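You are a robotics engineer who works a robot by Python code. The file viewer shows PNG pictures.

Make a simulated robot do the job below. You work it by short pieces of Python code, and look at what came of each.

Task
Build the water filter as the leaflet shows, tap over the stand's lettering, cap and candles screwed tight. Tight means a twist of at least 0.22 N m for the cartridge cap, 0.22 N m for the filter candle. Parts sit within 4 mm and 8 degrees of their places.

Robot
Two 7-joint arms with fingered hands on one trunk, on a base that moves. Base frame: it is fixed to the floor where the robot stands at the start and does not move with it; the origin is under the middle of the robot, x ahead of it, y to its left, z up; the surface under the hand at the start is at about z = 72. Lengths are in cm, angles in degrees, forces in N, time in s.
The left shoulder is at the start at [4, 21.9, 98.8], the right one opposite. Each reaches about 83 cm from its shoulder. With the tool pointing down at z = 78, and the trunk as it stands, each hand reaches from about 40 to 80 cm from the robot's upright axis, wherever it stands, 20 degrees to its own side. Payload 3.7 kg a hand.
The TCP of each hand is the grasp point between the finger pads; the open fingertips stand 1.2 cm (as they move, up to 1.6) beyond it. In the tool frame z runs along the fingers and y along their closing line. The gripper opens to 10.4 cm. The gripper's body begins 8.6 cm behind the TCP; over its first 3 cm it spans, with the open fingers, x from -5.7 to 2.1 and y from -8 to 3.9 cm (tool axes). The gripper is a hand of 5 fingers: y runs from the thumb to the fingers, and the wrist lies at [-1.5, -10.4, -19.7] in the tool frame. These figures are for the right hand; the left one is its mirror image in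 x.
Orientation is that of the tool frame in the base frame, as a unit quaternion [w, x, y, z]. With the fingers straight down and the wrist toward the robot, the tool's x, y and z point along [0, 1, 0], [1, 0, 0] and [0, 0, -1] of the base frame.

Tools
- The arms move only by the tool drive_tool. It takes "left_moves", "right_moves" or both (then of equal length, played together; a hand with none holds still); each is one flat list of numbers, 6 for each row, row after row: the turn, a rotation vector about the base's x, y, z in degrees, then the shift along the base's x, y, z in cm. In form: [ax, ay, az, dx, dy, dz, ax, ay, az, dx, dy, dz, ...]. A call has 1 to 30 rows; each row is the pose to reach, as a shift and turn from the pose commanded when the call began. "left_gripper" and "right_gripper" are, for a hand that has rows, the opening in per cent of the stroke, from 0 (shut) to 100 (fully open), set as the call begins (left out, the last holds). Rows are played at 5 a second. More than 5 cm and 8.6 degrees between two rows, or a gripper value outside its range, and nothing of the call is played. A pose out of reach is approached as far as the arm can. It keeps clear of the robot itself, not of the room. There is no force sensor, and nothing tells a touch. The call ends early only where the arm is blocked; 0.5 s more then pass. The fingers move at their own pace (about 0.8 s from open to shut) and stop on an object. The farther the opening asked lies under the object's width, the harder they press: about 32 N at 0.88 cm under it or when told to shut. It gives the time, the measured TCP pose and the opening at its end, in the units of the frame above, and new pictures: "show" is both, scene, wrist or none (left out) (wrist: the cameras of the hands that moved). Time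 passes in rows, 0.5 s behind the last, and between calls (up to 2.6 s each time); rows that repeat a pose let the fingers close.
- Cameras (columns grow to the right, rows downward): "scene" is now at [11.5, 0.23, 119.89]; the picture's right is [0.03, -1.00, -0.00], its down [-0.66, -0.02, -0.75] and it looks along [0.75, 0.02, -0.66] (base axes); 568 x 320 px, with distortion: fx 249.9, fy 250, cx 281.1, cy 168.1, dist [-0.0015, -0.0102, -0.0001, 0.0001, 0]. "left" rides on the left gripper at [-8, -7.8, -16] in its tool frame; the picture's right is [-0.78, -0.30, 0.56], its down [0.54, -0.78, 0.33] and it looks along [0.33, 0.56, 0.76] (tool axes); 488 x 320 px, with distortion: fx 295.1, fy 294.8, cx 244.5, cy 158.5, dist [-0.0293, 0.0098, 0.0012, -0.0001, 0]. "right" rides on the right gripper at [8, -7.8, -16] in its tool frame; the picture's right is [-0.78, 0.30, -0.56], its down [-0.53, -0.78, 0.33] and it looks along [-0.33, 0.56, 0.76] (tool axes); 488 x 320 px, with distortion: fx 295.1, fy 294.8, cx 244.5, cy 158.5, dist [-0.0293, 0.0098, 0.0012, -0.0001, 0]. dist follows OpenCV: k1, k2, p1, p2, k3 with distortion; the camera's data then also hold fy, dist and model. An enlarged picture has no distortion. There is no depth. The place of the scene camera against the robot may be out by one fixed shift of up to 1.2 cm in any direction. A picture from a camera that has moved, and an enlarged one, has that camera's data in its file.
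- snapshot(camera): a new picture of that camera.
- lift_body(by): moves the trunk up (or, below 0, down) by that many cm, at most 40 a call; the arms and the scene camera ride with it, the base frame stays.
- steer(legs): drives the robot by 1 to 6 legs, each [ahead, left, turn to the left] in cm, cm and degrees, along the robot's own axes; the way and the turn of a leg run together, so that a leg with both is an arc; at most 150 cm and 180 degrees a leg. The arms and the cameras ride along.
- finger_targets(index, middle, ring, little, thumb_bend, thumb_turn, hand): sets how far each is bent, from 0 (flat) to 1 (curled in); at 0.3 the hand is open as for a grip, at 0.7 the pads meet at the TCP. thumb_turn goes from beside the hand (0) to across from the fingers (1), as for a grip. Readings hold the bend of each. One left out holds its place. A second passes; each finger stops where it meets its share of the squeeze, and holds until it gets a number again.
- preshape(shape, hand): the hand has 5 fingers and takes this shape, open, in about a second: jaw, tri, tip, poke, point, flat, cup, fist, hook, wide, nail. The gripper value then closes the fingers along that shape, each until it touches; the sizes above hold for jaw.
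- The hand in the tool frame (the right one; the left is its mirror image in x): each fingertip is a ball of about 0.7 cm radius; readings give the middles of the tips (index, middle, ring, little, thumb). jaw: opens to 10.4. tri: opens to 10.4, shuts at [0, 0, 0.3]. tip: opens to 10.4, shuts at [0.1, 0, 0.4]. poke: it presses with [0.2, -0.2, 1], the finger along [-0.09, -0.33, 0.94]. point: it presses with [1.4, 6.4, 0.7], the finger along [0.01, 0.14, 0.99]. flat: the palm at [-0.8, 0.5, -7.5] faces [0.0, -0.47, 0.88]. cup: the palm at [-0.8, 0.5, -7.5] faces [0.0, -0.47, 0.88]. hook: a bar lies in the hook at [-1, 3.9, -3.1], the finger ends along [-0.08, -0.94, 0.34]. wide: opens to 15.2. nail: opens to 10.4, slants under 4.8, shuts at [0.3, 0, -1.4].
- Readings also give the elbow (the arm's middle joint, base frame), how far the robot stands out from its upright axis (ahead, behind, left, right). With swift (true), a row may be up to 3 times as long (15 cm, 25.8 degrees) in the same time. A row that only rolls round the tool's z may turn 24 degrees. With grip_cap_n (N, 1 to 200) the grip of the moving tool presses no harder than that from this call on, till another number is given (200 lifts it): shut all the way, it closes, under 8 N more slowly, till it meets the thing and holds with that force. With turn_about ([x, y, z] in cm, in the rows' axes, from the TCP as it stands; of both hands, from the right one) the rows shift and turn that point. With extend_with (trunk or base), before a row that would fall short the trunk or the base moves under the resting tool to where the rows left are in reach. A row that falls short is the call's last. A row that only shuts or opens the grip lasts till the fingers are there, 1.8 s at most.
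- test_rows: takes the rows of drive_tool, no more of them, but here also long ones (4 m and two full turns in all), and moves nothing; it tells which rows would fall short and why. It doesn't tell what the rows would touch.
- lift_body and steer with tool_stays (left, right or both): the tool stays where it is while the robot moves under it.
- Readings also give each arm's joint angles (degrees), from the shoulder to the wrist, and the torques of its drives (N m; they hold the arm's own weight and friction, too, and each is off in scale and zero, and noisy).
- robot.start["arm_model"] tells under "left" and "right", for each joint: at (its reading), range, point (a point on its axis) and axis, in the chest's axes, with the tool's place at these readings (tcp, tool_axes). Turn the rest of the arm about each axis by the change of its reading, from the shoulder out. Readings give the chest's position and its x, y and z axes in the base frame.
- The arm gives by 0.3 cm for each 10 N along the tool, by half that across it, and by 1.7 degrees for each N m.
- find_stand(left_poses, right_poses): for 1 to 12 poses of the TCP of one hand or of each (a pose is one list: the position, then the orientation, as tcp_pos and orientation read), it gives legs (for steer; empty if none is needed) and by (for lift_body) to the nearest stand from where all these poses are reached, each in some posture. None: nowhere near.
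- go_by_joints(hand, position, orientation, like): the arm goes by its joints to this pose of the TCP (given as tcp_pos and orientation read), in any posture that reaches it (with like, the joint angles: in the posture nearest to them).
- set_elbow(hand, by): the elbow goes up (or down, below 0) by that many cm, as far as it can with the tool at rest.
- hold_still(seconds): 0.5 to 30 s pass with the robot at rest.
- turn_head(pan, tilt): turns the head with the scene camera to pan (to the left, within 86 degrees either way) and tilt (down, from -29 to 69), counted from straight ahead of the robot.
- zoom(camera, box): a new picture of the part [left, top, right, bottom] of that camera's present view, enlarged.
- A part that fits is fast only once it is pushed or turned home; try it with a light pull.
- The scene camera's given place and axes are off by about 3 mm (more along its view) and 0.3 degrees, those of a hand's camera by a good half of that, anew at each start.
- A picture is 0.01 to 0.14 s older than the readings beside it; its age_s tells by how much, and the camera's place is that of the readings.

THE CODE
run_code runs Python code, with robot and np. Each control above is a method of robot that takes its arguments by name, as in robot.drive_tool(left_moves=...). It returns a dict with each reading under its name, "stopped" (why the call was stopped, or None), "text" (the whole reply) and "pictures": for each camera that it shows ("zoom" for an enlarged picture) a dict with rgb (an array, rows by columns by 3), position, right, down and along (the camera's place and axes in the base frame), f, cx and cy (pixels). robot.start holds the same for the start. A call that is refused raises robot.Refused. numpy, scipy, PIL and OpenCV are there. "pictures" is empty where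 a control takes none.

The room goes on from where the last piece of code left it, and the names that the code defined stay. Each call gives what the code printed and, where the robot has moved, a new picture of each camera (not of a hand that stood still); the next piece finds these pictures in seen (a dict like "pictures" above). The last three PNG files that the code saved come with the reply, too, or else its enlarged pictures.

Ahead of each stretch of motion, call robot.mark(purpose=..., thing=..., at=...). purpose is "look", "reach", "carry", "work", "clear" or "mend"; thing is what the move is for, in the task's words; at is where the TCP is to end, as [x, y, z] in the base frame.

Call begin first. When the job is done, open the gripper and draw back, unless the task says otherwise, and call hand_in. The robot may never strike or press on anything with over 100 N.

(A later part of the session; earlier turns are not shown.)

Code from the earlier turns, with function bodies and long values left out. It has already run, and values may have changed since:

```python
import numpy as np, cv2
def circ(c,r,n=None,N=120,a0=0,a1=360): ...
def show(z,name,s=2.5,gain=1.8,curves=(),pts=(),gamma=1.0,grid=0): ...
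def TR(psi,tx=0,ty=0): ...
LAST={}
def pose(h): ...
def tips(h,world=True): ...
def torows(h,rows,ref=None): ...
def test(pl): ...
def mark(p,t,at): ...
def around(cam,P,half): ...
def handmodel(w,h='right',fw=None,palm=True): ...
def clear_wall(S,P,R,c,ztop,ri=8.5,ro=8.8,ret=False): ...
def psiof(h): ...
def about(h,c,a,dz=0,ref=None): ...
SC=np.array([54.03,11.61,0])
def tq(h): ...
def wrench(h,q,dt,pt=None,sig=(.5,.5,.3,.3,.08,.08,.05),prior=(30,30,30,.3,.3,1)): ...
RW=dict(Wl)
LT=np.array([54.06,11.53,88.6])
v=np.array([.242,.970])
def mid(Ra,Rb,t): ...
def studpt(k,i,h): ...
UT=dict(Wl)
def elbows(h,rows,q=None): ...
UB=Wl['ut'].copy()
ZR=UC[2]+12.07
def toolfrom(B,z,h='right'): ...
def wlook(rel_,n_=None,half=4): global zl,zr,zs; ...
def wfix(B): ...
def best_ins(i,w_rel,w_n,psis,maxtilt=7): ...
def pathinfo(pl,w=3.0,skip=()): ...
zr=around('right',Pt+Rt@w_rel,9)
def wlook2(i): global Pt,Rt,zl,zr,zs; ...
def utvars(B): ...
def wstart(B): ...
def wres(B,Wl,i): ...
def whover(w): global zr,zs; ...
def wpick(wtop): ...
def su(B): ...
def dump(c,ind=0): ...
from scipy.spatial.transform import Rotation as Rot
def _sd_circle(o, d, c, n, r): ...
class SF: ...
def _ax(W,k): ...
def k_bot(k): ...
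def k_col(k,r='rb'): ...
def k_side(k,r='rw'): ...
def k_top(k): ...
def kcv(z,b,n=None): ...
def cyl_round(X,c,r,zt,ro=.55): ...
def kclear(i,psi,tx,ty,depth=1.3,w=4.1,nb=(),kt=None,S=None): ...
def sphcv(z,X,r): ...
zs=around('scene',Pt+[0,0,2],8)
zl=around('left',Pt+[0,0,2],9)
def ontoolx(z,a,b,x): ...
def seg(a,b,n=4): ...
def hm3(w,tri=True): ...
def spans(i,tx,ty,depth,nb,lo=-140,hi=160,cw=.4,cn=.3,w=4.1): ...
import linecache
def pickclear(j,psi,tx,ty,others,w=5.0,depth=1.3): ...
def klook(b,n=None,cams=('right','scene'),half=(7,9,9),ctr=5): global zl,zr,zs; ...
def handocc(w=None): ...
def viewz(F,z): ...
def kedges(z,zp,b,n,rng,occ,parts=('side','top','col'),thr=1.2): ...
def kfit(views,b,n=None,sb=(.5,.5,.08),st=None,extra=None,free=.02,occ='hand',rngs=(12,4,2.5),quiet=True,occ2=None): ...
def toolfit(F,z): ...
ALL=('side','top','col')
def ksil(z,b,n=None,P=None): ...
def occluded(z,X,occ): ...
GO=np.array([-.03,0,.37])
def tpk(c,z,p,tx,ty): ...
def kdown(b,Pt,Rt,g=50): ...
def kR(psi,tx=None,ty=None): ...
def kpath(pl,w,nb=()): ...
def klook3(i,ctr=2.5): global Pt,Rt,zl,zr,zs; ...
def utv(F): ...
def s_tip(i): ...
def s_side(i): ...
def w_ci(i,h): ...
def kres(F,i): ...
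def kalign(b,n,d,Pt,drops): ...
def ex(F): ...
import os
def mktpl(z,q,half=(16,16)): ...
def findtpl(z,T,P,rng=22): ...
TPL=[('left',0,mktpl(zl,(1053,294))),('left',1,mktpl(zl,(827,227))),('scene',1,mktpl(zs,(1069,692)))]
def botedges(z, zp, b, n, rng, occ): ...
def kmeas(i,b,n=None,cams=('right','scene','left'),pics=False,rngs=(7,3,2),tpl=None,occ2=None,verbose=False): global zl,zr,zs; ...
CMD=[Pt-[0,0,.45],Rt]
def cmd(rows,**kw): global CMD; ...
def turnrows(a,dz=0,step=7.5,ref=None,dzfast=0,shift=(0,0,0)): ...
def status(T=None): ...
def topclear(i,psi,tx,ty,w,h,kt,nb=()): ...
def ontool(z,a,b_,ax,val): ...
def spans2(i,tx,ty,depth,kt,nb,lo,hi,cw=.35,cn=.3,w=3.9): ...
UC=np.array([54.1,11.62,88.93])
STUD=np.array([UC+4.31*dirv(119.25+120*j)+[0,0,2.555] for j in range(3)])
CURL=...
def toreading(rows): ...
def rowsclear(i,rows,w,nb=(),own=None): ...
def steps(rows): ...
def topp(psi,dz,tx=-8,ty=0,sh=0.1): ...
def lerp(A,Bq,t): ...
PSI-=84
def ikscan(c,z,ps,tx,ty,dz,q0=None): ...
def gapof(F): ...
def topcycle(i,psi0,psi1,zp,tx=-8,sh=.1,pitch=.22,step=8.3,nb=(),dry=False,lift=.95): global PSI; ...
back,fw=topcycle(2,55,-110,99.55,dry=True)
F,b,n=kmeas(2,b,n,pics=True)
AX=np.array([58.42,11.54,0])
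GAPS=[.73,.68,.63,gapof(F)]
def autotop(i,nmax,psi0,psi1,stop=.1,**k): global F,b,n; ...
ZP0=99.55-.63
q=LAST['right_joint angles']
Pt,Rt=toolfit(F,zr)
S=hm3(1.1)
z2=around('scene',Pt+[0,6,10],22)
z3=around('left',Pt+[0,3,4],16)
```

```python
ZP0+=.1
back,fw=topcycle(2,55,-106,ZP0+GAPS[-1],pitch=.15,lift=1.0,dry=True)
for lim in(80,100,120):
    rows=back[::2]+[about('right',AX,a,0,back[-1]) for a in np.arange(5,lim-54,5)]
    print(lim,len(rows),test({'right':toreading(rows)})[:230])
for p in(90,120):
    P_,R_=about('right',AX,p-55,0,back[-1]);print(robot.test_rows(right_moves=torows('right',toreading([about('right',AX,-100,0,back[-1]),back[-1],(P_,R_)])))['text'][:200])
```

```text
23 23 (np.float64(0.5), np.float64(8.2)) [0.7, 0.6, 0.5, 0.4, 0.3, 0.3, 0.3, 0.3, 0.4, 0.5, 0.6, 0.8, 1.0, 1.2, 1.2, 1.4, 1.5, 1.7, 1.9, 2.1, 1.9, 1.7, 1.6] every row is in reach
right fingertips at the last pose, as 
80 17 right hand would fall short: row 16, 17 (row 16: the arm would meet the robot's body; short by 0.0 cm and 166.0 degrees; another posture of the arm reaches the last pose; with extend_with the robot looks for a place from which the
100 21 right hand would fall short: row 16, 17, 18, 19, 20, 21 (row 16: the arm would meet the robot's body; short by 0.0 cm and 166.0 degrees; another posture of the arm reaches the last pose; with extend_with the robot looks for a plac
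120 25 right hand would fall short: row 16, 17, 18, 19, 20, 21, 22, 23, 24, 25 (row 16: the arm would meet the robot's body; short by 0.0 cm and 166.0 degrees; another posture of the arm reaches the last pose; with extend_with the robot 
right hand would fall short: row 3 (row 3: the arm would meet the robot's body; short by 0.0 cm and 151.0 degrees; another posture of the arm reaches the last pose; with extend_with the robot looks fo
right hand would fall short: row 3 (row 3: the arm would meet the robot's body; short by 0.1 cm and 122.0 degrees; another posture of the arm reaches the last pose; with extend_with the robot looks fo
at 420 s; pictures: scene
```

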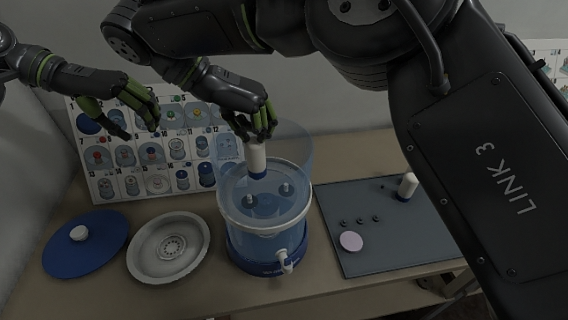

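```python
def torows(h,rows,ref=None):
    P0,R0=pose(h) if ref is None else ref;out=[];prev=np.zeros(3)
    for P,R in rows:
        v_=np.degrees(Rot.from_matrix(R@R0.T).as_rotvec());a=np.linalg.norm(v_)
        if a>60:
            alt=v_*(a-360)/a
            if np.linalg.norm(alt-prev)<np.linalg.norm(v_-prev): v_=alt
        prev=v_;out+=[float(round(x,3)) for x in np.r_[v_,P-P0]]
    return out
back,fw=topcycle(2,112,-106,ZP0+GAPS[-1],pitch=.15,lift=1.0,dry=True,step=8.45)
print(test({'right':toreading(back[::3]+[back[-1]]+fw[::3]+[fw[-1]])})[:200])
E=elbows('right',back);print(np.round(E[::4]),(E[:,:2]@v).min())
print([np.round(p+q@[8.4,-8.5,-17]).tolist() for p,q in back[::4]])
```

```text
30 29 (np.float64(0.5), np.float64(8.3)) [1.5, 1.5, 1.5, 1.4, 1.3, 1.2, 0.9, 0.7, 0.6, 0.5, 0.4, 0.3, 0.3, 0.3, 0.4, 0.4, 0.6, 0.7, 0.9, 1.1, 1.2, 1.3, 1.5, 1.6, 1.9, 2.1, 1.9, 1.7, 1.6] every row is in reach
right fingertips at the last pose, as 
every row is in reach
right fingertips at the last pose, as now bent (base frame): [[58.9, 10.1, 98.8], [57.3, 10.4, 98.8], [56.5, 13.6, 104.4], [55.5, 14.0, 105.1], [58.9, 12.8, 98.6]]
[[ 37.   9. 124.]
 [ 34.   7. 128.]
 [ 31.   1. 131.]
 [ 29.  -6. 131.]
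 [ 27. -14. 128.]
 [ 28. -18. 120.]
 [ 33. -17. 115.]
 [ 37. -12. 113.]] -11.225544792507232
[[70.0, 19.0, 116.0], [66.0, 23.0, 116.0], [58.0, 25.0, 116.0], [51.0, 23.0, 116.0], [46.0, 17.0, 116.0], [45.0, 10.0, 116.0], [48.0, 2.0, 116.0], [54.0, -2.0, 116.0]]
at 420 s; pictures: scene
```

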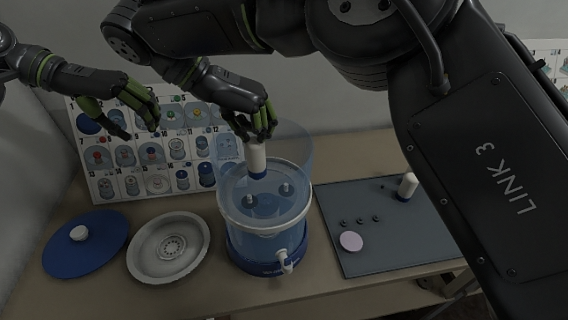

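```python
z2=around('scene',Pt+[0,0,1.5],8);zv=viewz(F,z2)
S=hm3(1.05);X=Pt+S[:,:3]@Rt.T
show(zv,'a.png',gain=2.8,pts=list(Pt+tips('right',False)@Rt.T))
```

```text
at 420 s; pictures: a.png
```

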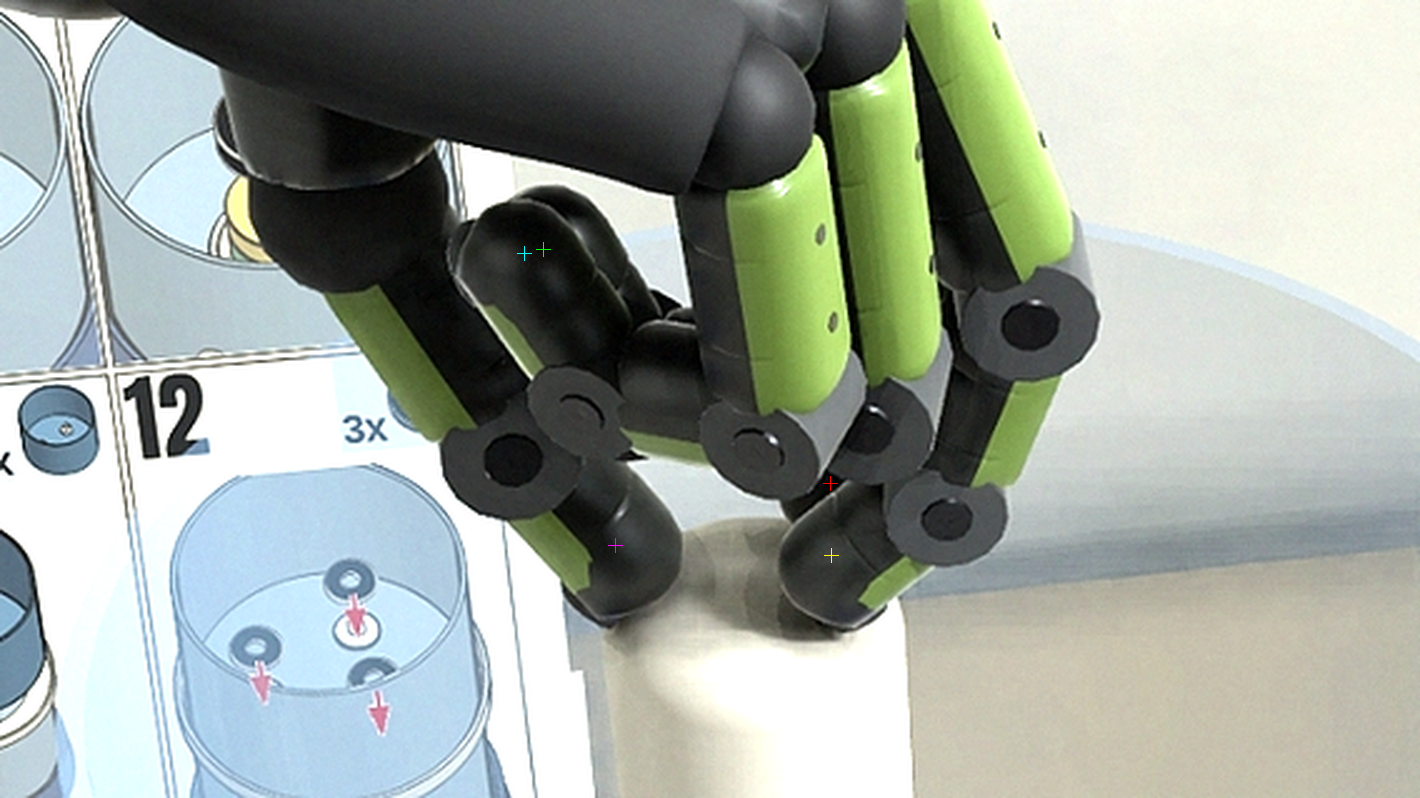

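```python
for nm,a,b_,x in(('mid PIP disc',1030,323,-1.7),('mid DIP disc',946,518,-1.55),('mid tip',838,568,-.87),('th IP',513,458,-.85),('th MCP',350,200,0),('th tip',618,552,0),('mid phal outer',1056,385,-1.2),('mid phal outer2',1017,480,-1.2)):
    print(nm,*ontool(zv,a,b_,0,x))
print('px/cm',2.5*zv['f']/((Pt-zv['position'])@zv['along']))
```

```text
mid PIP disc [-1.7   4.2  -3.03] [ 55.77   8.65 103.36]
mid DIP disc [-1.55  2.78 -0.42] [ 56.25   9.58 100.57]
mid tip [-0.87  1.29  0.57] [57.35 10.6  99.38]
th IP [-0.85 -2.16 -1.74] [ 58.64  14.11 101.17]
th MCP [ 0.   -3.26 -4.97] [ 59.97  15.28 104.21]
th tip [ 0.   -1.45  0.46] [59.09 12.87 99.1 ]
mid phal outer [-1.2   4.33 -1.8 ] [ 56.13   8.19 102.16]
mid phal outer2 [-1.2   3.67 -0.55] [ 56.29   8.65 100.83]
px/cm 81.41552492916175
at 420 s; pictures: none, as the robot has not moved
```

```python
def hm3(w,tri=True):
    f=(w-1.1)/(3.53-1.1);L=lambda a,b_:tuple(np.array(a)+(np.array(b_)-np.array(a))*f);S=[]
    ch=[[(1.,2.7,-7.8,.95),L((.9,3.5,-3.4,.85),(.85,4.2,-3.5,.85)),L((.85,2.45,-.8,.78),(.8,3.35,-1.,.8)),L((.8,1.25,.45,.75),(.8,2.45,.4,.75))],
        [(-1.2,3.,-7.7,.95),L((-1.05,4.2,-3.03,.85),(-1.05,5.1,-3.1,.85)),L((-.95,2.8,-.42,.78),(-.95,3.8,-.6,.8)),L((-.87,1.28,.5,.75),(-.87,2.45,.42,.75))],
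        [(0,-3.2,-9,1.6),L((0,-3.2,-6.9,1.5),(0,-3.5,-6.9,1.5)),L((0,-3.3,-5.,1.2),(0,-4.,-5.1,1.2)),L((0,-2.2,-1.75,.95),(0,-3.35,-1.8,.95)),L((0,-1.42,.4,.85),(0,-2.55,.35,.85))]]+CURL
    for c in ch:
        for a,b_ in zip(c[:-1],c[1:]): S+=seg(a,b_,6)
    return np.vstack([np.array(S),handmodel(4.)[48:]])
for tx,sh in((-8,.1),(-9,.15),(-10,.15)):
    for g in(.43,0):
        print(tx,sh,g,min(rowsclear(2,[(np.array([AX[0],AX[1],ZP0+g+.35])-TR(p,tx)@(GO+[0,sh,0])*[1,1,0],TR(p,tx)) for p in range(-110,115,5)],1.05)))
autotop(2,1,112,-106,pitch=.15,lift=1.0,step=8.45,tx=-9,sh=.13)
show(zs,'a.png',gain=2);show(zl,'b.png',gain=2)
```

```text
-8 0.1 0.43 0.5
-8 0.1 0 0.3
-9 0.15 0.43 0.6
-9 0.15 0 0.4
-10 0.15 0.43 0.6
-10 0.15 0 0.5
 back: psi 112.3 [58.42 11.25 99.91] cmd [ 58.46  11.36 100.1 ] q [96.3, 19.7, -78.3, 60.0, 134.4, -96.8, -76.6]
 psi -105.7 pos [58.67 11.69 99.54] w 1.3 tips [[0.78, 1.23, 0.49], [-0.91, 1.34, 0.45], [0.02, -1.39, 0.3]] 
 q [123.6, -13.2, -124.9, 59.5, 116.1, -116.0, 144.1] tq [9.47, 3.31, 0.99, -1.61, 0.28, 0.28, -0.02]
gap 0.35 off [ 0.03 -0.04] lean [-0.2 -0.2] | tank [54.24 11.63 88.99] yaw 118.6 tips 3 | grip pt in tool [ 0.19 -0.13  2.48]
[0.73 0.68 0.63 0.56 0.49 0.43 0.35]
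at 433 s; pictures: scene, right, a.png, b.png
```

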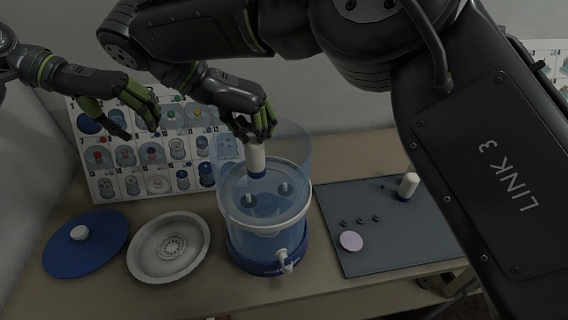

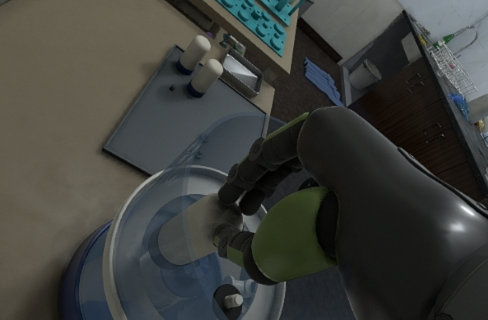

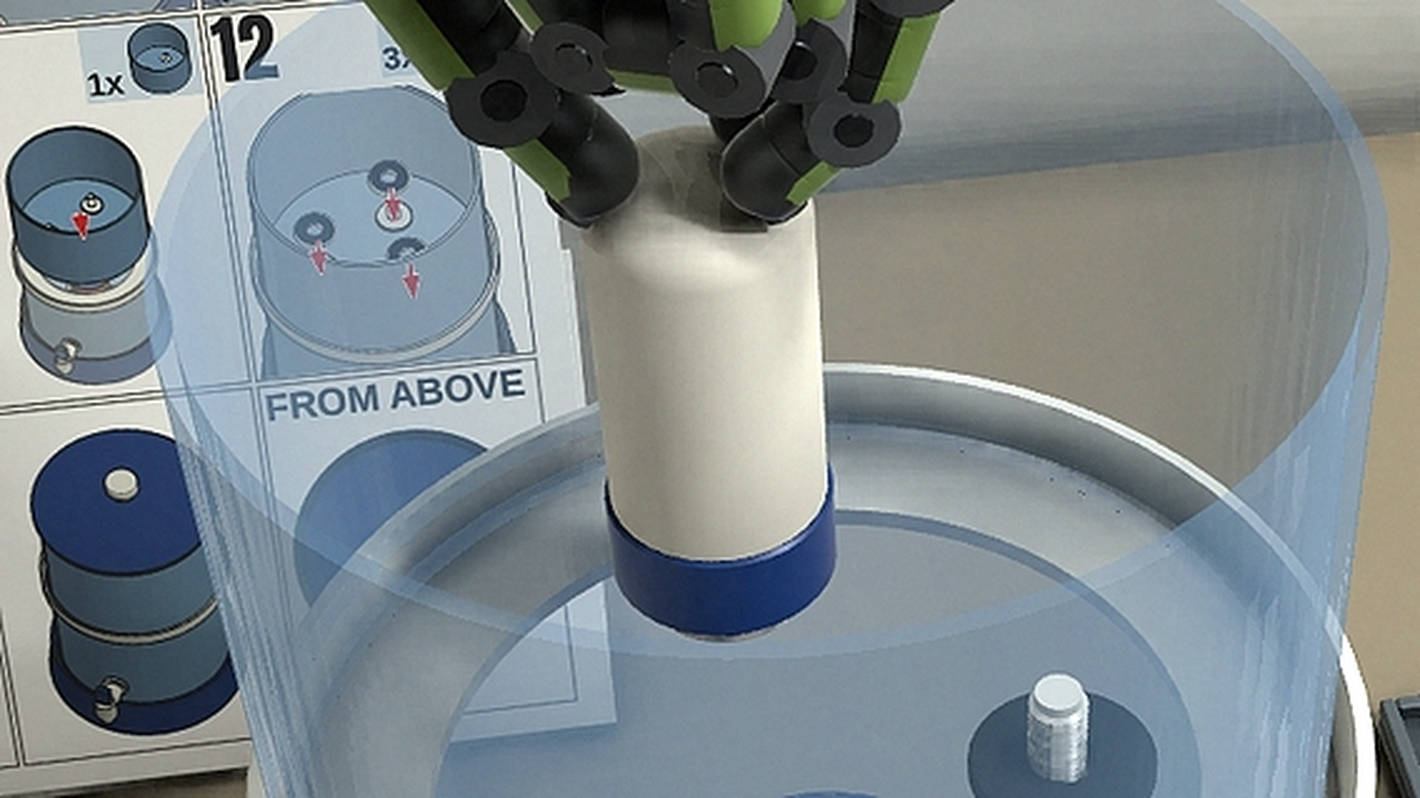

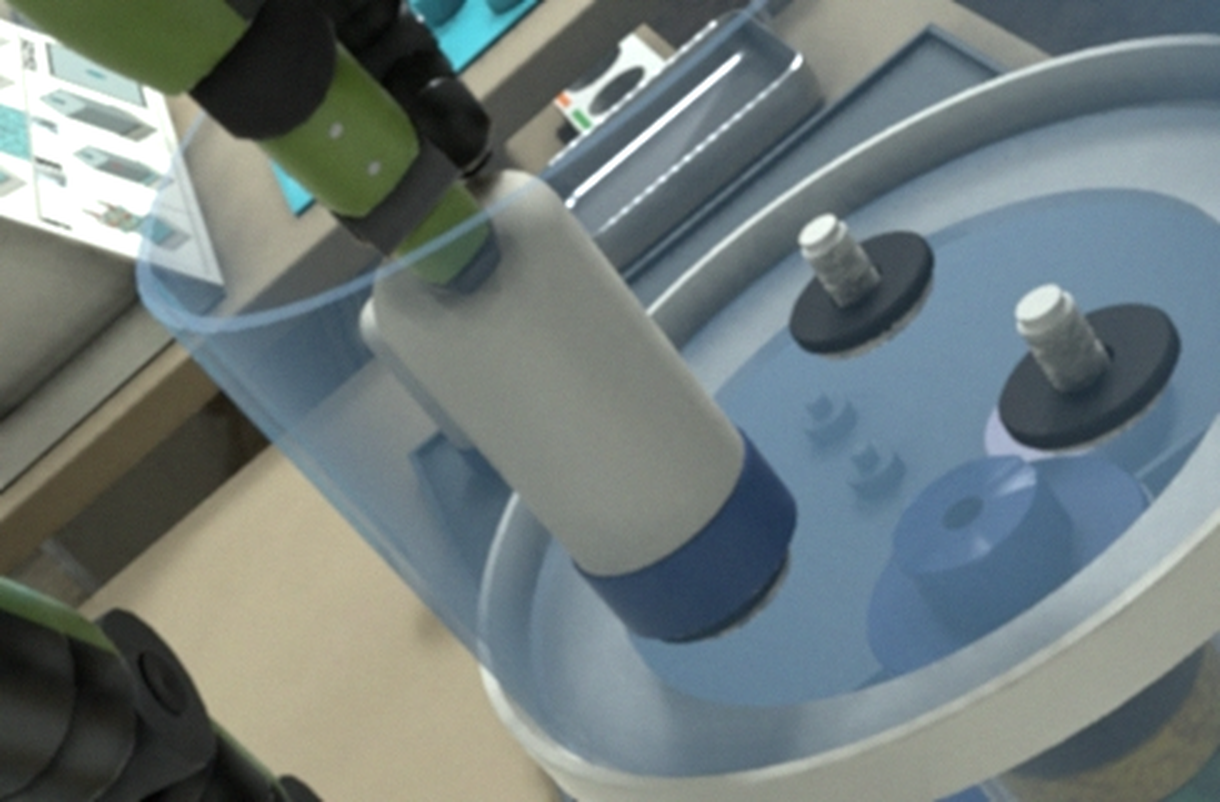

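```python
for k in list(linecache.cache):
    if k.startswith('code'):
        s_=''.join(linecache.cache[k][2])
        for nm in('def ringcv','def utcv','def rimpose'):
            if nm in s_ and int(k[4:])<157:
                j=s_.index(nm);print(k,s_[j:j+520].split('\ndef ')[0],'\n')
print('RW',RW,'LT',LT,'SC',SC,'UT',UT,'UB',UB)
za=around('scene',np.array([52,11.6,80.]),17);show(za,'a.png',gain=2,curves=[circ([53.8,11.57,72.1],10.05),circ([53.8,11.57,76.9],9.5)])
zb=around('left',np.array([54,11.6,83.]),17);show(zb,'b.png',gain=2,curves=[circ([53.8,11.57,72.1],10.05),circ([53.8,11.57,76.9],9.5)])
```

```text
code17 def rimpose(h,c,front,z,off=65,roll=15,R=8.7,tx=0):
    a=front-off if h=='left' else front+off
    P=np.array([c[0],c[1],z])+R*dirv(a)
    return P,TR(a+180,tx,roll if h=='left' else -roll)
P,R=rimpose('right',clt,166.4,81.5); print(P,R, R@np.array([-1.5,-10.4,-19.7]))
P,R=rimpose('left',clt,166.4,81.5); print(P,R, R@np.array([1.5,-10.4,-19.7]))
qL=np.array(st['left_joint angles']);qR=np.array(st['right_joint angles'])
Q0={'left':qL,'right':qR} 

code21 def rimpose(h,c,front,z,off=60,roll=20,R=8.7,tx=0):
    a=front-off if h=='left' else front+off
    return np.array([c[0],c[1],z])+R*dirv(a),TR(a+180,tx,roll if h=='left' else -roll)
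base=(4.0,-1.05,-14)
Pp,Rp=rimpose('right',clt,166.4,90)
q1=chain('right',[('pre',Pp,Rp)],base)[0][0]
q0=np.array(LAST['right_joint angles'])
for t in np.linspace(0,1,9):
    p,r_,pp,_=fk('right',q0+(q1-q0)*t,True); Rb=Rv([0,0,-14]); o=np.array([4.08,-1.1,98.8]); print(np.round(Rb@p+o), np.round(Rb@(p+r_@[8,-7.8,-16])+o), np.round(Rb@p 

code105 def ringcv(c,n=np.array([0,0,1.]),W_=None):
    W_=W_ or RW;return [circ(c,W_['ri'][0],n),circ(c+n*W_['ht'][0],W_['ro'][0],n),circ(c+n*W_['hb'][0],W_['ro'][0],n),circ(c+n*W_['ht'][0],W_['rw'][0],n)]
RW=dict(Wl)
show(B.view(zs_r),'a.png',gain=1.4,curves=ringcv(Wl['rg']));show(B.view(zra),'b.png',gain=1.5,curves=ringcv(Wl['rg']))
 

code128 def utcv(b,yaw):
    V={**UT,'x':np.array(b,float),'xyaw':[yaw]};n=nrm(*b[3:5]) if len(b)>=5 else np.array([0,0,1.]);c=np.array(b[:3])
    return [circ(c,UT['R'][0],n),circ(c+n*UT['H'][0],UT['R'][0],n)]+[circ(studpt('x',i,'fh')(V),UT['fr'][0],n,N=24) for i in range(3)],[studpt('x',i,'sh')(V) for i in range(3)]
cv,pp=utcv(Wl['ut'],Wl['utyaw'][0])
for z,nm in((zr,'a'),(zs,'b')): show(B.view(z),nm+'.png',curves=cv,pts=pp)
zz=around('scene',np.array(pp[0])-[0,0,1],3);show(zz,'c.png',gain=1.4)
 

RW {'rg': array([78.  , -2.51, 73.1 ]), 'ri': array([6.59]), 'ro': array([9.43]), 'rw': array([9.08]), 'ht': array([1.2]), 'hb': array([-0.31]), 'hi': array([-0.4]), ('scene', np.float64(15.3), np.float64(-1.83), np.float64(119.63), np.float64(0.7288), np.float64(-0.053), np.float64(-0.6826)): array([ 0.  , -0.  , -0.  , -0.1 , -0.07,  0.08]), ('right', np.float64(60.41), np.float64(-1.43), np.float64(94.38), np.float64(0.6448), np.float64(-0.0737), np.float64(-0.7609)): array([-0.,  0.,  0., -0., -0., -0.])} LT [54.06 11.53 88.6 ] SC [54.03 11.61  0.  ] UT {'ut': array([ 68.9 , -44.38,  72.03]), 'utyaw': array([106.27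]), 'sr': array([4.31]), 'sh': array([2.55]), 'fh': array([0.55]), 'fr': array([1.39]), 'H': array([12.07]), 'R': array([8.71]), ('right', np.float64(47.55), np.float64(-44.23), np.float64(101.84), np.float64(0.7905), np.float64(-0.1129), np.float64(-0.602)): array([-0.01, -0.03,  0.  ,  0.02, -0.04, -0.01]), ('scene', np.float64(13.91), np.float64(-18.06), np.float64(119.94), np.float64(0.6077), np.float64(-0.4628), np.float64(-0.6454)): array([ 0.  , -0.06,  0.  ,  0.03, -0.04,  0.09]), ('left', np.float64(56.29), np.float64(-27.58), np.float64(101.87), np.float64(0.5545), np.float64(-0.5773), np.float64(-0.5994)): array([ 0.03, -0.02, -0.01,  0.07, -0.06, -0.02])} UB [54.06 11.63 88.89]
at 433 s; pictures: a.png, b.png
```

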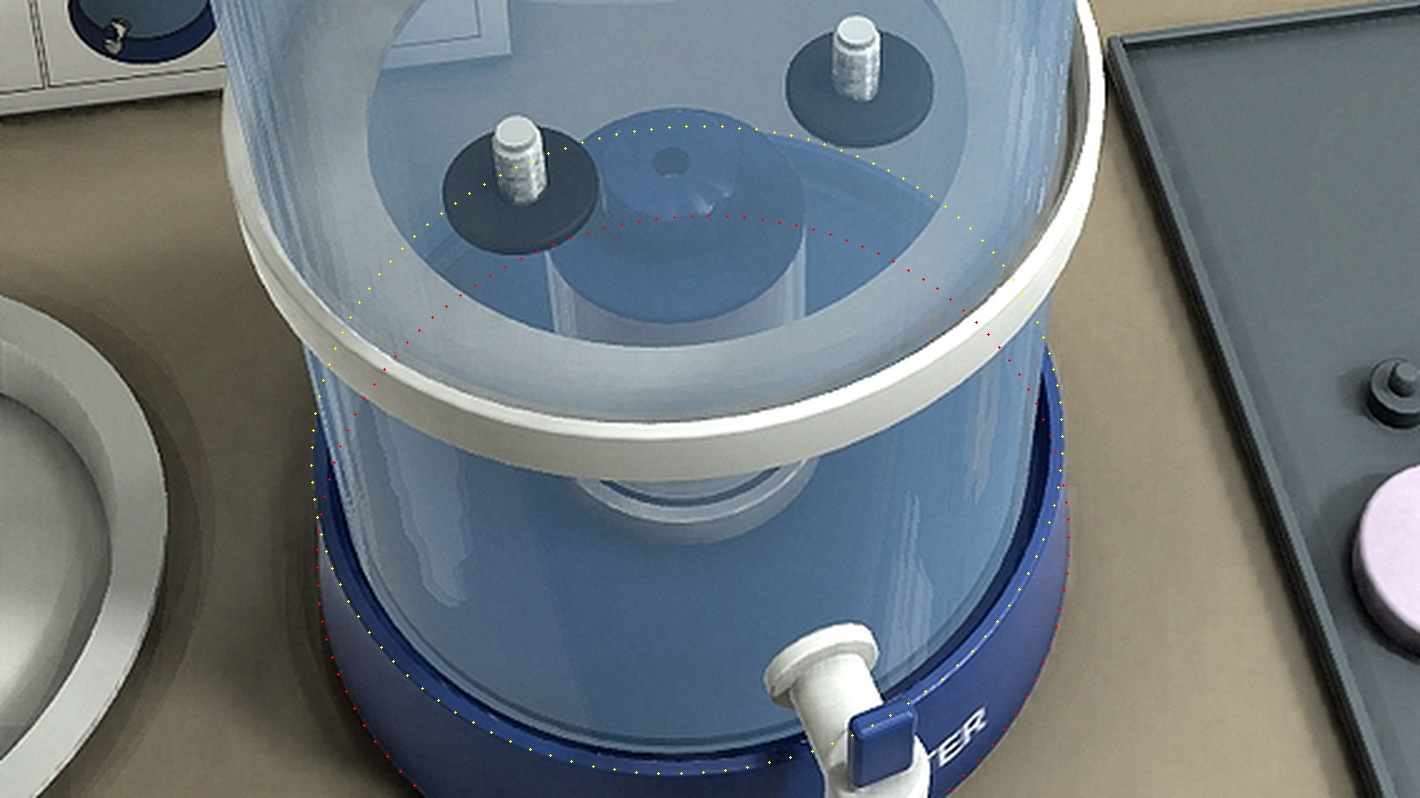

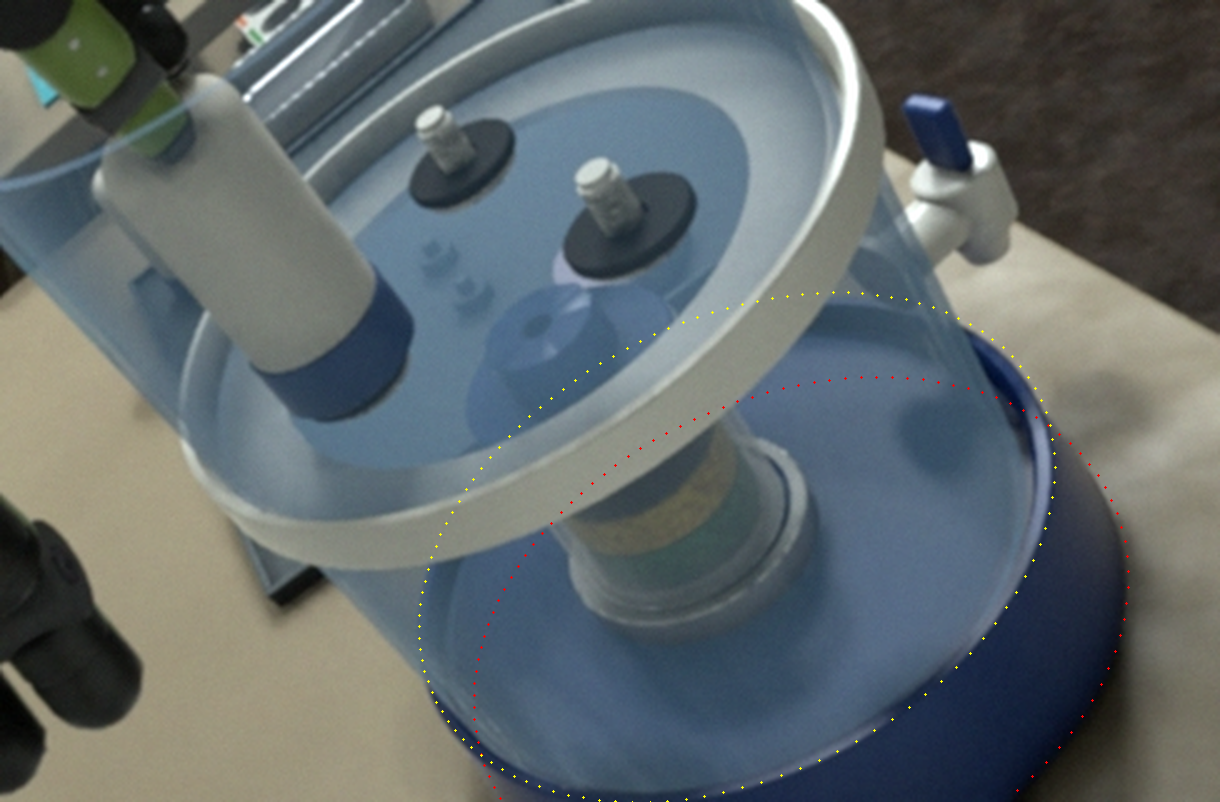

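```python
def c_(k,r,h=0): return lambda W:(W[k][:3]+[0,0,W[h][0] if isinstance(h,str) else h],W[r][0],np.array([0,0,1.]))
G=SF();G.var('st',[53.8,11.57,76.9],.2);G.var('sro',9.5,.1);G.var('lt',[54.,11.6,76.2],.4);G.var('lr',8.75,.1)
G.var('rg',[54.1,11.6,88.9],np.array([.4,.4,.1]));G.var('ro',9.43,.03);G.var('ri',6.59,.03);G.var('ht',1.2,.05);G.var('hb',-.31,.05);utv(G);G.S['ut'][:2]=.4
G.var('cap',[54.03,11.6,85.],np.array([.4,.4,.3]));G.var('cr',2.9,.2)
G.add(za,'ci',[(313,470),(330,570),(390,662),(480,730),(600,770),(700,773),(800,757),(960,682),(1030,590),(1062,480),(1058,390)],c_('st','sro'),name='stand')
G.add(zb,'ci',[(1000,345),(1040,400),(1052,470),(1025,580),(950,675),(850,745),(720,795),(470,748),(435,700)],c_('st','sro'),name='stand')
G.add(za,'ci',[(368,120),(385,200),(440,275),(540,330),(660,348),(790,325),(900,255),(955,175),(968,110),(400,25),(940,10)],c_('rg','ri'),name='ri')
G.add(zb,'ci',[(749,170),(730,115),(660,87),(570,100),(715,262),(640,345),(520,430),(400,467),(330,455)],c_('rg','ri'),name='ri')
G.add(za,'ci',[(290,325),(380,408),(500,461),(650,481),(800,462),(940,396),(1040,300)],c_('rg','ro','hb'),name='rlow')
G.add(zb,'ci',[(260,550),(340,570),(450,555),(580,508),(700,428),(800,325),(865,230),(885,140)],c_('rg','ro','hb'),name='rlow')
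G.add(za,'ci',[(1103,60),(1098,150),(1065,235),(990,325),(880,395),(760,431),(650,438),(520,420),(400,372)],c_('rg','ro','ht'),name='rtop')
G.add(za,'pt',[(516,132)],s_tip(0));G.add(za,'pt',[(855,30)],s_tip(1));G.add(zb,'pt',[(595,170)],s_tip(0));G.add(zb,'pt',[(431,118)],s_tip(1))
G.add(za,'ci',[(560,255),(600,303),(680,323),(760,300),(800,240),(790,170),(620,120),(680,107),(740,116)],c_('cap','cr'),name='cap')
G.add(zb,'ci',[(470,385),(500,320),(560,287),(620,282),(665,300)],c_('cap','cr'),name='cap',sig=1.2)
W=G.solve()
```

```text
cost 92.0 n 86
  st [53.76 11.58 76.97] +- [0.09 0.09 0.08]
  sro [9.5] +- [0.02]
  lt [54.  11.6 76.2] +- [0.4 0.4 0.4]
  lr [8.75] +- [0.1]
  rg [54.19 11.49 88.85] +- [0.08 0.09 0.06]
  ro [9.46] +- [0.02]
  ri [6.58] +- [0.01]
  ht [1.17] +- [0.03]
  hb [-0.3] +- [0.03]
  ut [54.36 11.69 88.98] +- [0.09 0.09 0.06]
  utyaw [118.96] +- [0.26]
  sr [4.31] +- [0.01]
  sh [2.56] +- [0.01]
  cap [54.04 11.53 85.07] +- [0.1  0.09 0.09]
  cr [3.06] +- [0.02]
  worst [(3.0, 'scene', 'cap'), (2.2, 'scene', 'rtop'), (2.1, 'scene', 'stand'), (1.8, 'left', 'rlow'), (1.8, 'left', 'cap')]
at 433 s; pictures: none, as the robot has not moved
```

```python
def topcycle(i,psi0,psi1,zp,txf=lambda p:-3,sh=.1,pitch=.15,step=8.4,nb=(),dry=False,lift=1.0):
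    global PSI
    def TP(p,z):
        tx=txf(p);R=TR(p,tx,0);o=R@(GO+[0,sh,0]);return np.array([AX[0]-o[0],AX[1]-o[1],z-.0245*(tx+9)]),R
    def ease(a,st):
        n=int(np.ceil((abs(a)-2.2*st)/st))+4;w=np.ones(n);w[0]=w[-1]=.35;w[1]=w[-2]=.75;return np.cumsum(w)/w.sum()
    C0=tuple(CMD);s=ease(psi0-PSI,step);n=len(s);back=[(C0[0]+[0,0,.55],C0[1])];T0_=TP(PSI,zp);dP=C0[0]-T0_[0];dR=C0[1]@T0_[1].T
    for j,t in enumerate(s):
        p,R=TP(PSI+(psi0-PSI)*t,zp+lift-.35*np.clip((j-(n-3))/2,0,1));f=max(0,1-j/6)
        back.append((p+dP*f,mid(np.eye(3),dR,f)@R))
    s=ease(psi0-psi1,step);fw=[TP(psi0,zp+.25)]+[TP(psi0+(psi1-psi0)*t,zp-pitch*(psi0-psi1)/360*t+(.08 if j==0 else 0)) for j,t in enumerate(s)]
    assert steps(back+fw)[1]<8.6,steps(back+fw)
    if dry:
        print(len(back),len(fw),steps(back+fw),rowsclear(i,[(p+[0,0,.3],q) for p,q in fw],1.05,nb),test({'right':toreading(back)})[:22],test({'right':toreading(back[::3]+[back[-1]]+fw[::3]+[fw[-1]])})[:22]);return back,fw
    mark('reach','filter candle',back[-1][0]);r=cmd(back);assert not r['stopped'] and 'short' not in r['text'];PSI=psi0
    print(' back: psi %.1f'%psiof('right'),pose('right')[0],'cmd',CMD[0])
    mark('work','filter candle',fw[-1][0]);r=cmd(fw);assert not r['stopped'] and 'short' not in r['text'];PSI=psi1;status()
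txC=lambda p:float(np.interp(p,[-70,-25,45,90],[-3,-9,-9,-3]))
AX=np.array([58.28,11.54,0]);UC=np.array([54.1,11.62,88.95])
back,fw=topcycle(2,110,-108,ZP0+GAPS[-1],txC,dry=True,step=8.35)
autotop(2,1,110,-108,txf=txC,step=8.35)
show(zs,'a.png',gain=2)
```

```text
29 29 (np.float64(0.5), np.float64(8.4)) [1.8, 1.6, 1.5, 1.4, 1.3, 1.3, 1.1, 0.9, 0.8, 0.8, 0.7, 0.6, 0.6, 0.6, 0.7, 0.7, 0.9, 1.0, 1.1, 1.1, 1.2, 1.2, 1.3, 1.5, 1.7, 2.0, 2.3, 2.1, 2.0] every row is in reach
 every row is in reach

 back: psi 110.2 [58.26 11.29 99.68] cmd [58.29 11.42 99.87]
 psi -108.0 pos [58.44 11.47 99.69] w 1.04 tips [[0.78, 1.23, 0.49], [-0.89, 1.05, 0.32], [0.08, -1.31, 0.26]] 
 q [121.6, -7.3, -117.4, 62.7, 113.5, -116.2, 149.3] tq [7.49, 0.25, 2.41, -0.64, 1.33, 0.47, -0.22]
gap 0.31 off [-0.02 -0.09] lean [0.3 0.3] | tank [54.12 11.61 88.94] yaw 118.4 tips 3 | grip pt in tool [-0.02 -0.03  2.66]
[0.73 0.68 0.63 0.56 0.49 0.43 0.35 0.31]
at 445 s; pictures: scene, right, a.png
```

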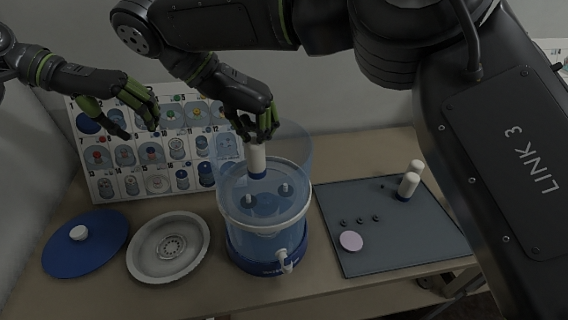

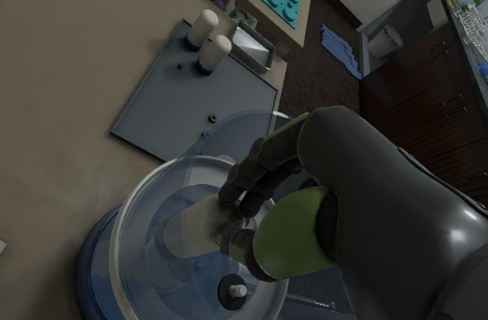

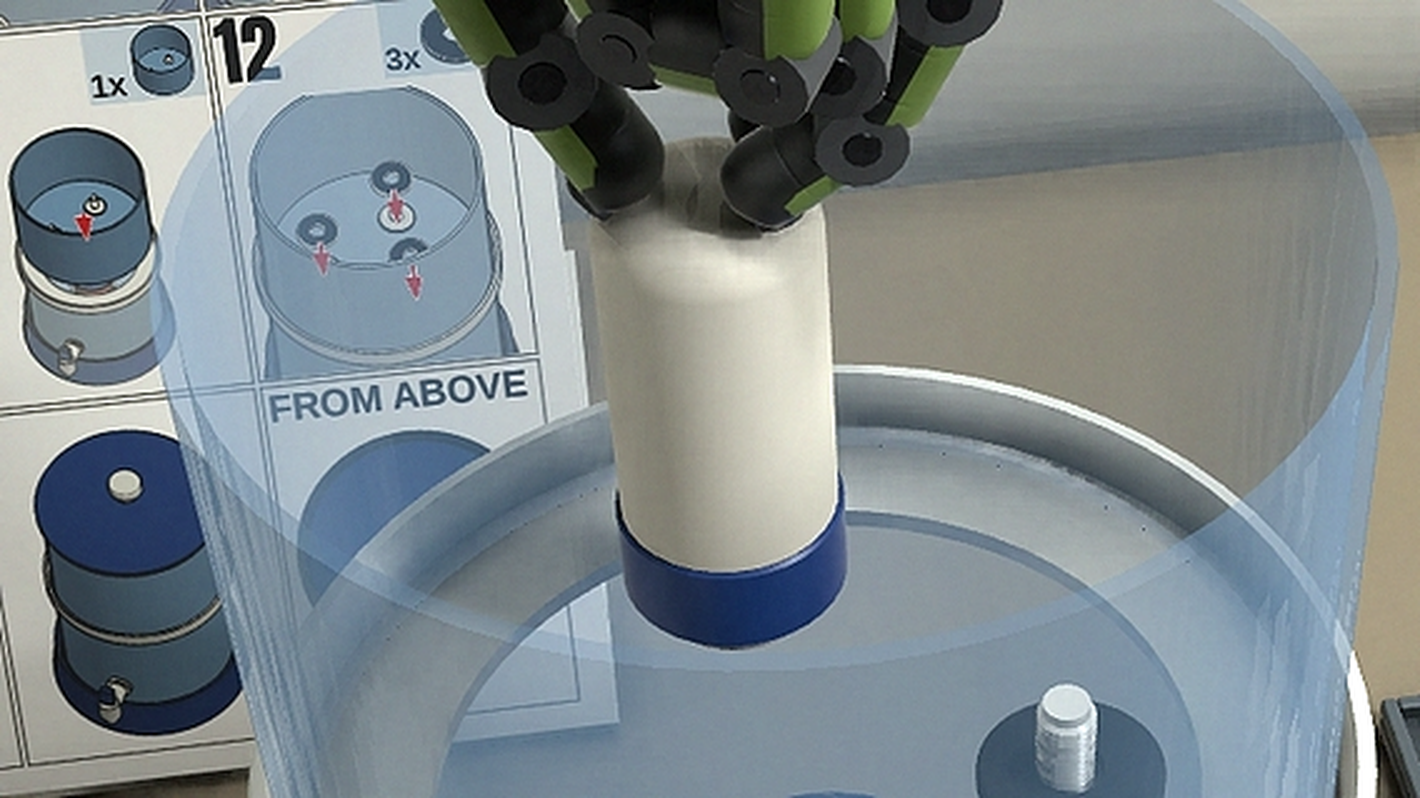

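```python
_parts=SF.parts
def parts2(s,W):
    out=_parts(s,W)
    if getattr(s,'xtra',None): out.append(np.atleast_1d(s.xtra(W)))
    return out
SF.parts=parts2
def kmeas(i,b,n=None,cams=('right','scene','left'),pics=False,rngs=(7,3,2),tpl=None,occ2=None,verbose=False,tie=True,new=True):
    global zr,zs,zl
    if new: c=np.r_[STUD[i][:2],STUD[i][2]+2.5];zr=around('right',c+[0,0,2],7.5);zs=around('scene',c,12);zl=around('left',c,11)
    Z_={'right':zr,'scene':zs,'left':zl};found=[]
    for cam,j,T in (TPL if tpl is None else tpl):
        p,sc=findtpl(Z_[cam],T,STUD[j])
        if sc>.8: found.append((cam,j,p))
    def ex(F):
        utv(F);F.S['utyaw'][:]=3;F.S['ut'][:2]=.3
        for cam,j,p in found: F.add(Z_[cam],'pt',[p],s_tip(j),sc=1,sig=.4,name='tip%d'%j)
        if tie: F.xtra=lambda W:np.r_[(W['k'][:2]-studpt('ut',i,'sh')(W)[:2])/.015,W['k'][3:]/.25]
    import io,contextlib
    with contextlib.redirect_stdout(io.StringIO()) if not verbose else contextlib.nullcontext():
        F,b,n=kfit([(Z_[c_],ALL if c_!='scene' else('side','col')) for c_ in cams],b,n,sb=(.4,.4,.3),st=3,extra=ex,rngs=rngs,occ2=occ2)
    if not pics:
        for f_ in('a.png','b.png','c.png'):
            if os.path.exists(f_): os.remove(f_)
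    W=F.W;s_=studpt('ut',i,'sh')(W);Pt,Rt=toolfit(F,zr)
    print('gap %.3f off %s lean %s | tank %s yaw %.1f tips %d | axis %s'%(b[2]-W['ut'][2]-.85,np.round(b[:2]-s_[:2],2),np.round(W['k'][3:],1),np.round(W['ut'],2),W['utyaw'][0],len(found),np.round(b[:2],2)))
    return F,b,n
F,b,n=kmeas(2,b,n,verbose=True,pics=True);os.remove('a.png');os.remove('b.png')
```

```text
cost 18.8 n 166
  k [58.45 11.42 90.1   0.15  0.01] +- [0.08 0.08 0.07 0.14 0.14]
  ut [54.15 11.6  88.95] +- [0.08 0.08 0.08]
  utyaw [117.75] +- [0.21]
  sr [4.31] +- [0.01]
  sh [2.55] +- [0.01]
  worst [(1.5, 'left', 'top'), (1.1, 'scene', 'tip1'), (0.9, 'right', 'top'), (0.7, 'left', 'tip1'), (0.4, 'left', 'tip0')]
gap 0.293 off [-0.   -0.01] lean [0.1 0. ] | tank [54.15 11.6  88.95] yaw 117.8 tips 3 | axis [58.45 11.42]
at 445 s; pictures: c.png
```

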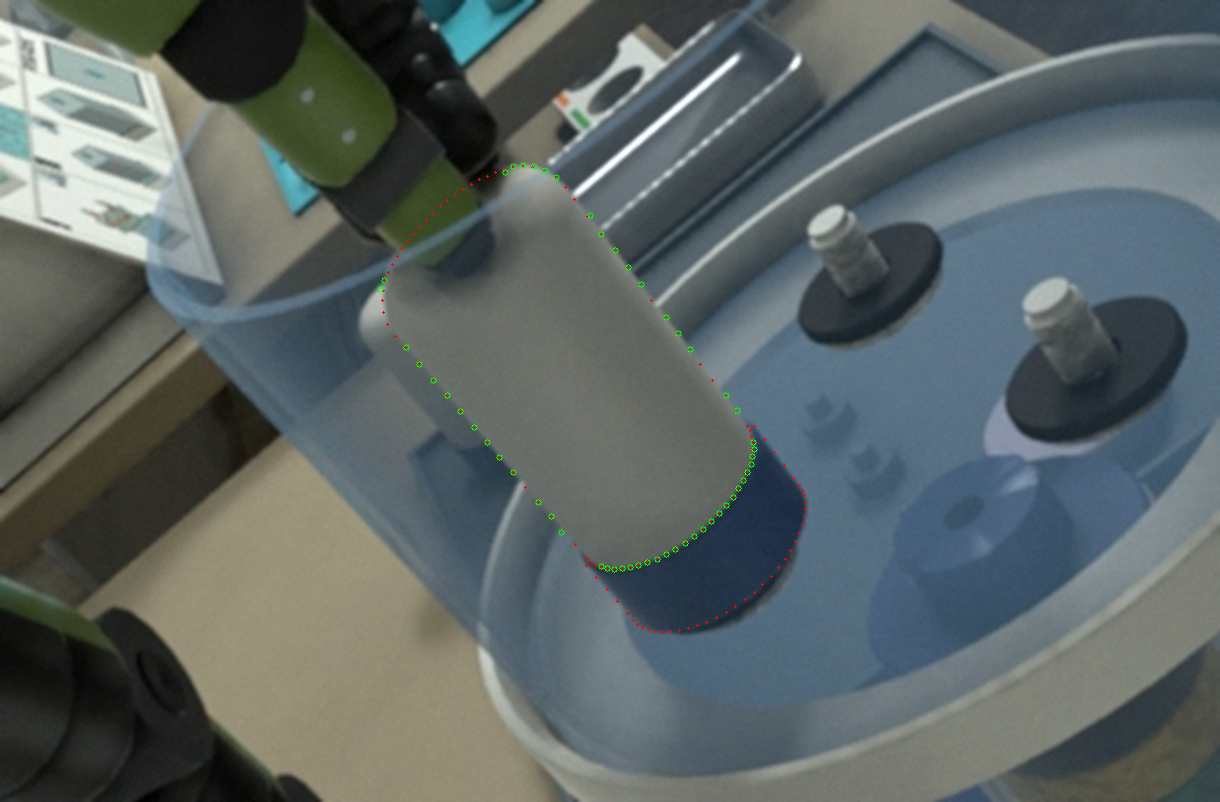

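```python
GAPS[-1]=gapof(F);AX=np.array([58.3,11.6,0]);txC=lambda p:-8.5
def autotop(i,nmax,psi0,psi1,stop=.09,**k):
    global F,b,n
    for _ in range(nmax):
        topcycle(i,psi0,psi1,ZP0+GAPS[-1],**k)
        F,b,n=kmeas(i,b,n);GAPS.append(gapof(F))
        if GAPS[-2]-GAPS[-1]<.035 or GAPS[-1]<stop or abs(F.W['utyaw'][0]-119.3)>3.5: break
    print(np.round(GAPS,2));show(zs,'a.png',gain=2)
autotop(2,2,110,-106,txf=txC,step=8.35)
```

```text
back: psi 110.4 [58.34 11.3  99.91] cmd [58.32 11.45 99.95]
 psi -105.4 pos [58.13 11.74 99.3 ] w 1.24 tips [[0.76, 1.22, 0.32], [-0.93, 1.19, 0.35], [-0.6, -1.41, 0.18]] 
 q [123.6, -12.1, -123.7, 61.4, 115.9, -115.5, 145.4] tq [11.9, 3.38, 1.35, -3.29, -0.42, 0.3, 0.13]
gap 0.255 off [-0. -0.] lean [-0.1 -0.1] | tank [54.46 11.76 89.  ] yaw 118.5 tips 3 | axis [58.77 11.65]
 back: psi 110.3 [58.28 11.2  99.8 ] cmd [58.32 11.45 99.91]
 psi -105.8 pos [58.33 11.43 99.45] w 1.12 tips [[0.81, 1.22, 0.32], [-0.78, 1.31, 0.38], [-0.01, -1.48, 0.32]] 
 q [123.6, -12.2, -123.8, 61.1, 115.4, -115.9, 145.5] tq [7.89, 1.03, 2.69, -1.81, 1.07, 0.8, -0.2]
gap 0.270 off [-0. -0.] lean [0.  0.2] | tank [54.1  11.49 88.98] yaw 118.6 tips 3 | axis [58.41 11.38]
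[0.73 0.68 0.63 0.56 0.49 0.43 0.35 0.29 0.26 0.27]
at 470 s; pictures: scene, right, a.png
```

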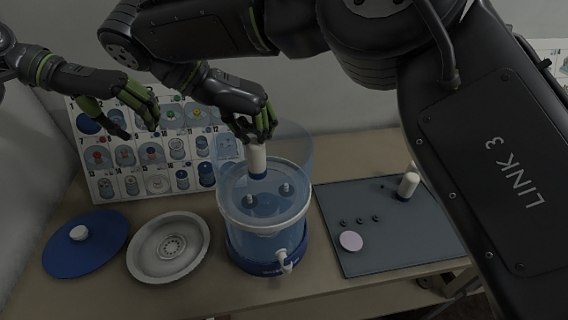

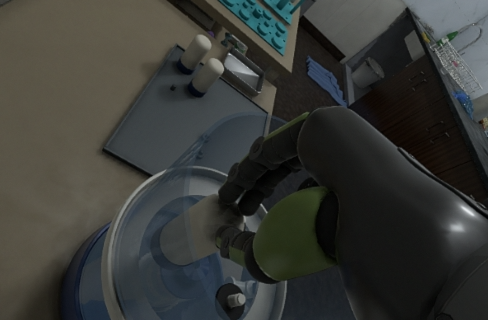

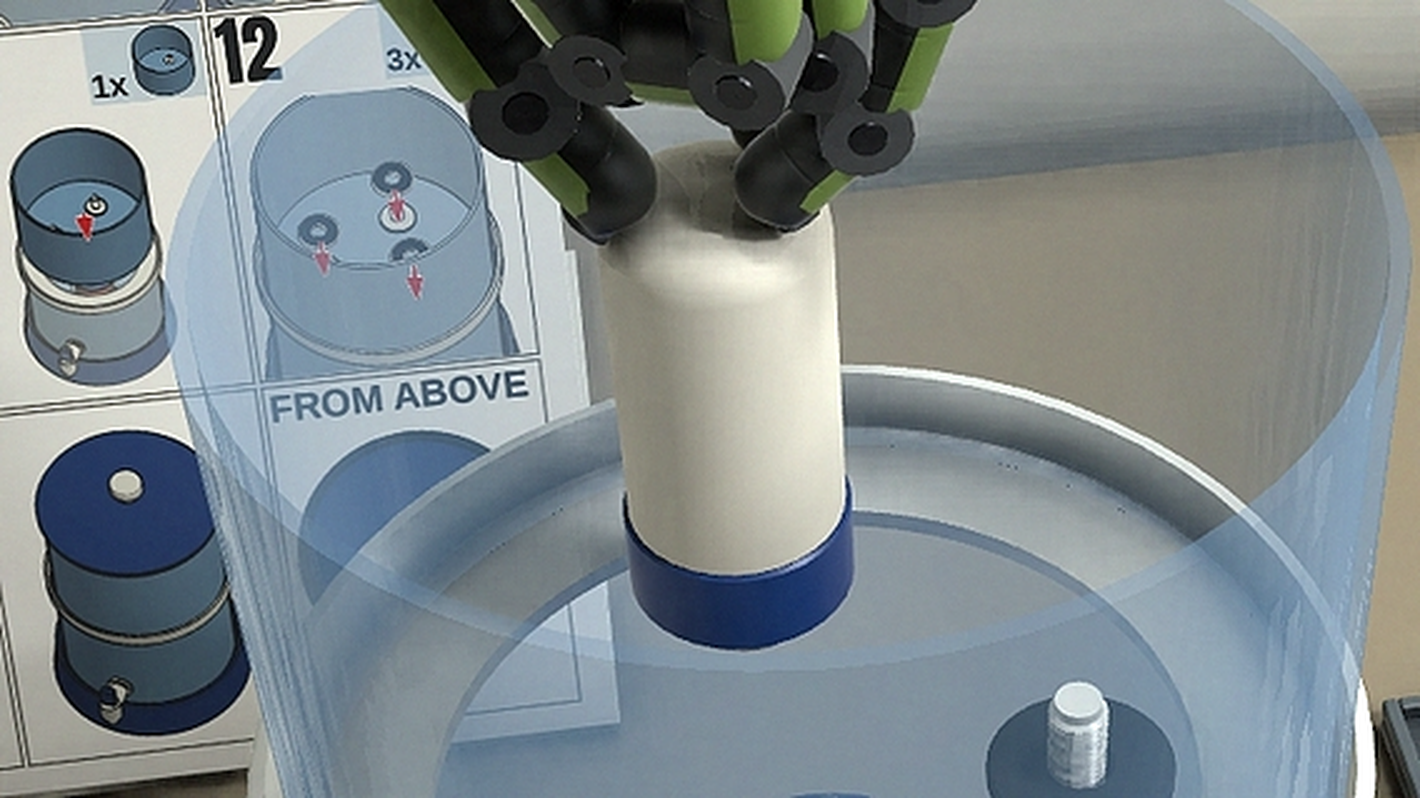

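```python
c=np.r_[b[:2],b[2]]
z2=around('left',c+[0,0,.3],3.2);zv=viewz(F,z2);ut=F.W['ut']
show(zv,'a.png',gain=2.6)
show(zv,'b.png',gain=2.6,curves=[circ(b,2.0),circ(np.r_[b[:2],ut[2]+.85],1.575),circ(np.r_[b[:2],ut[2]+.55],1.575),circ(np.r_[b[:2],ut[2]+.39],1.39)])
print('elev',np.degrees(np.arctan2(zv['position'][2]-b[2],np.linalg.norm(zv['position'][:2]-b[:2]))))
z3=robot.zoom(camera='scene',box=[85,168,175,205])['pictures']['zoom'];show(z3,'c.png',gain=1.6)
```

```text
elev 32.11856413002319
at 470 s; pictures: a.png, b.png, c.png
```

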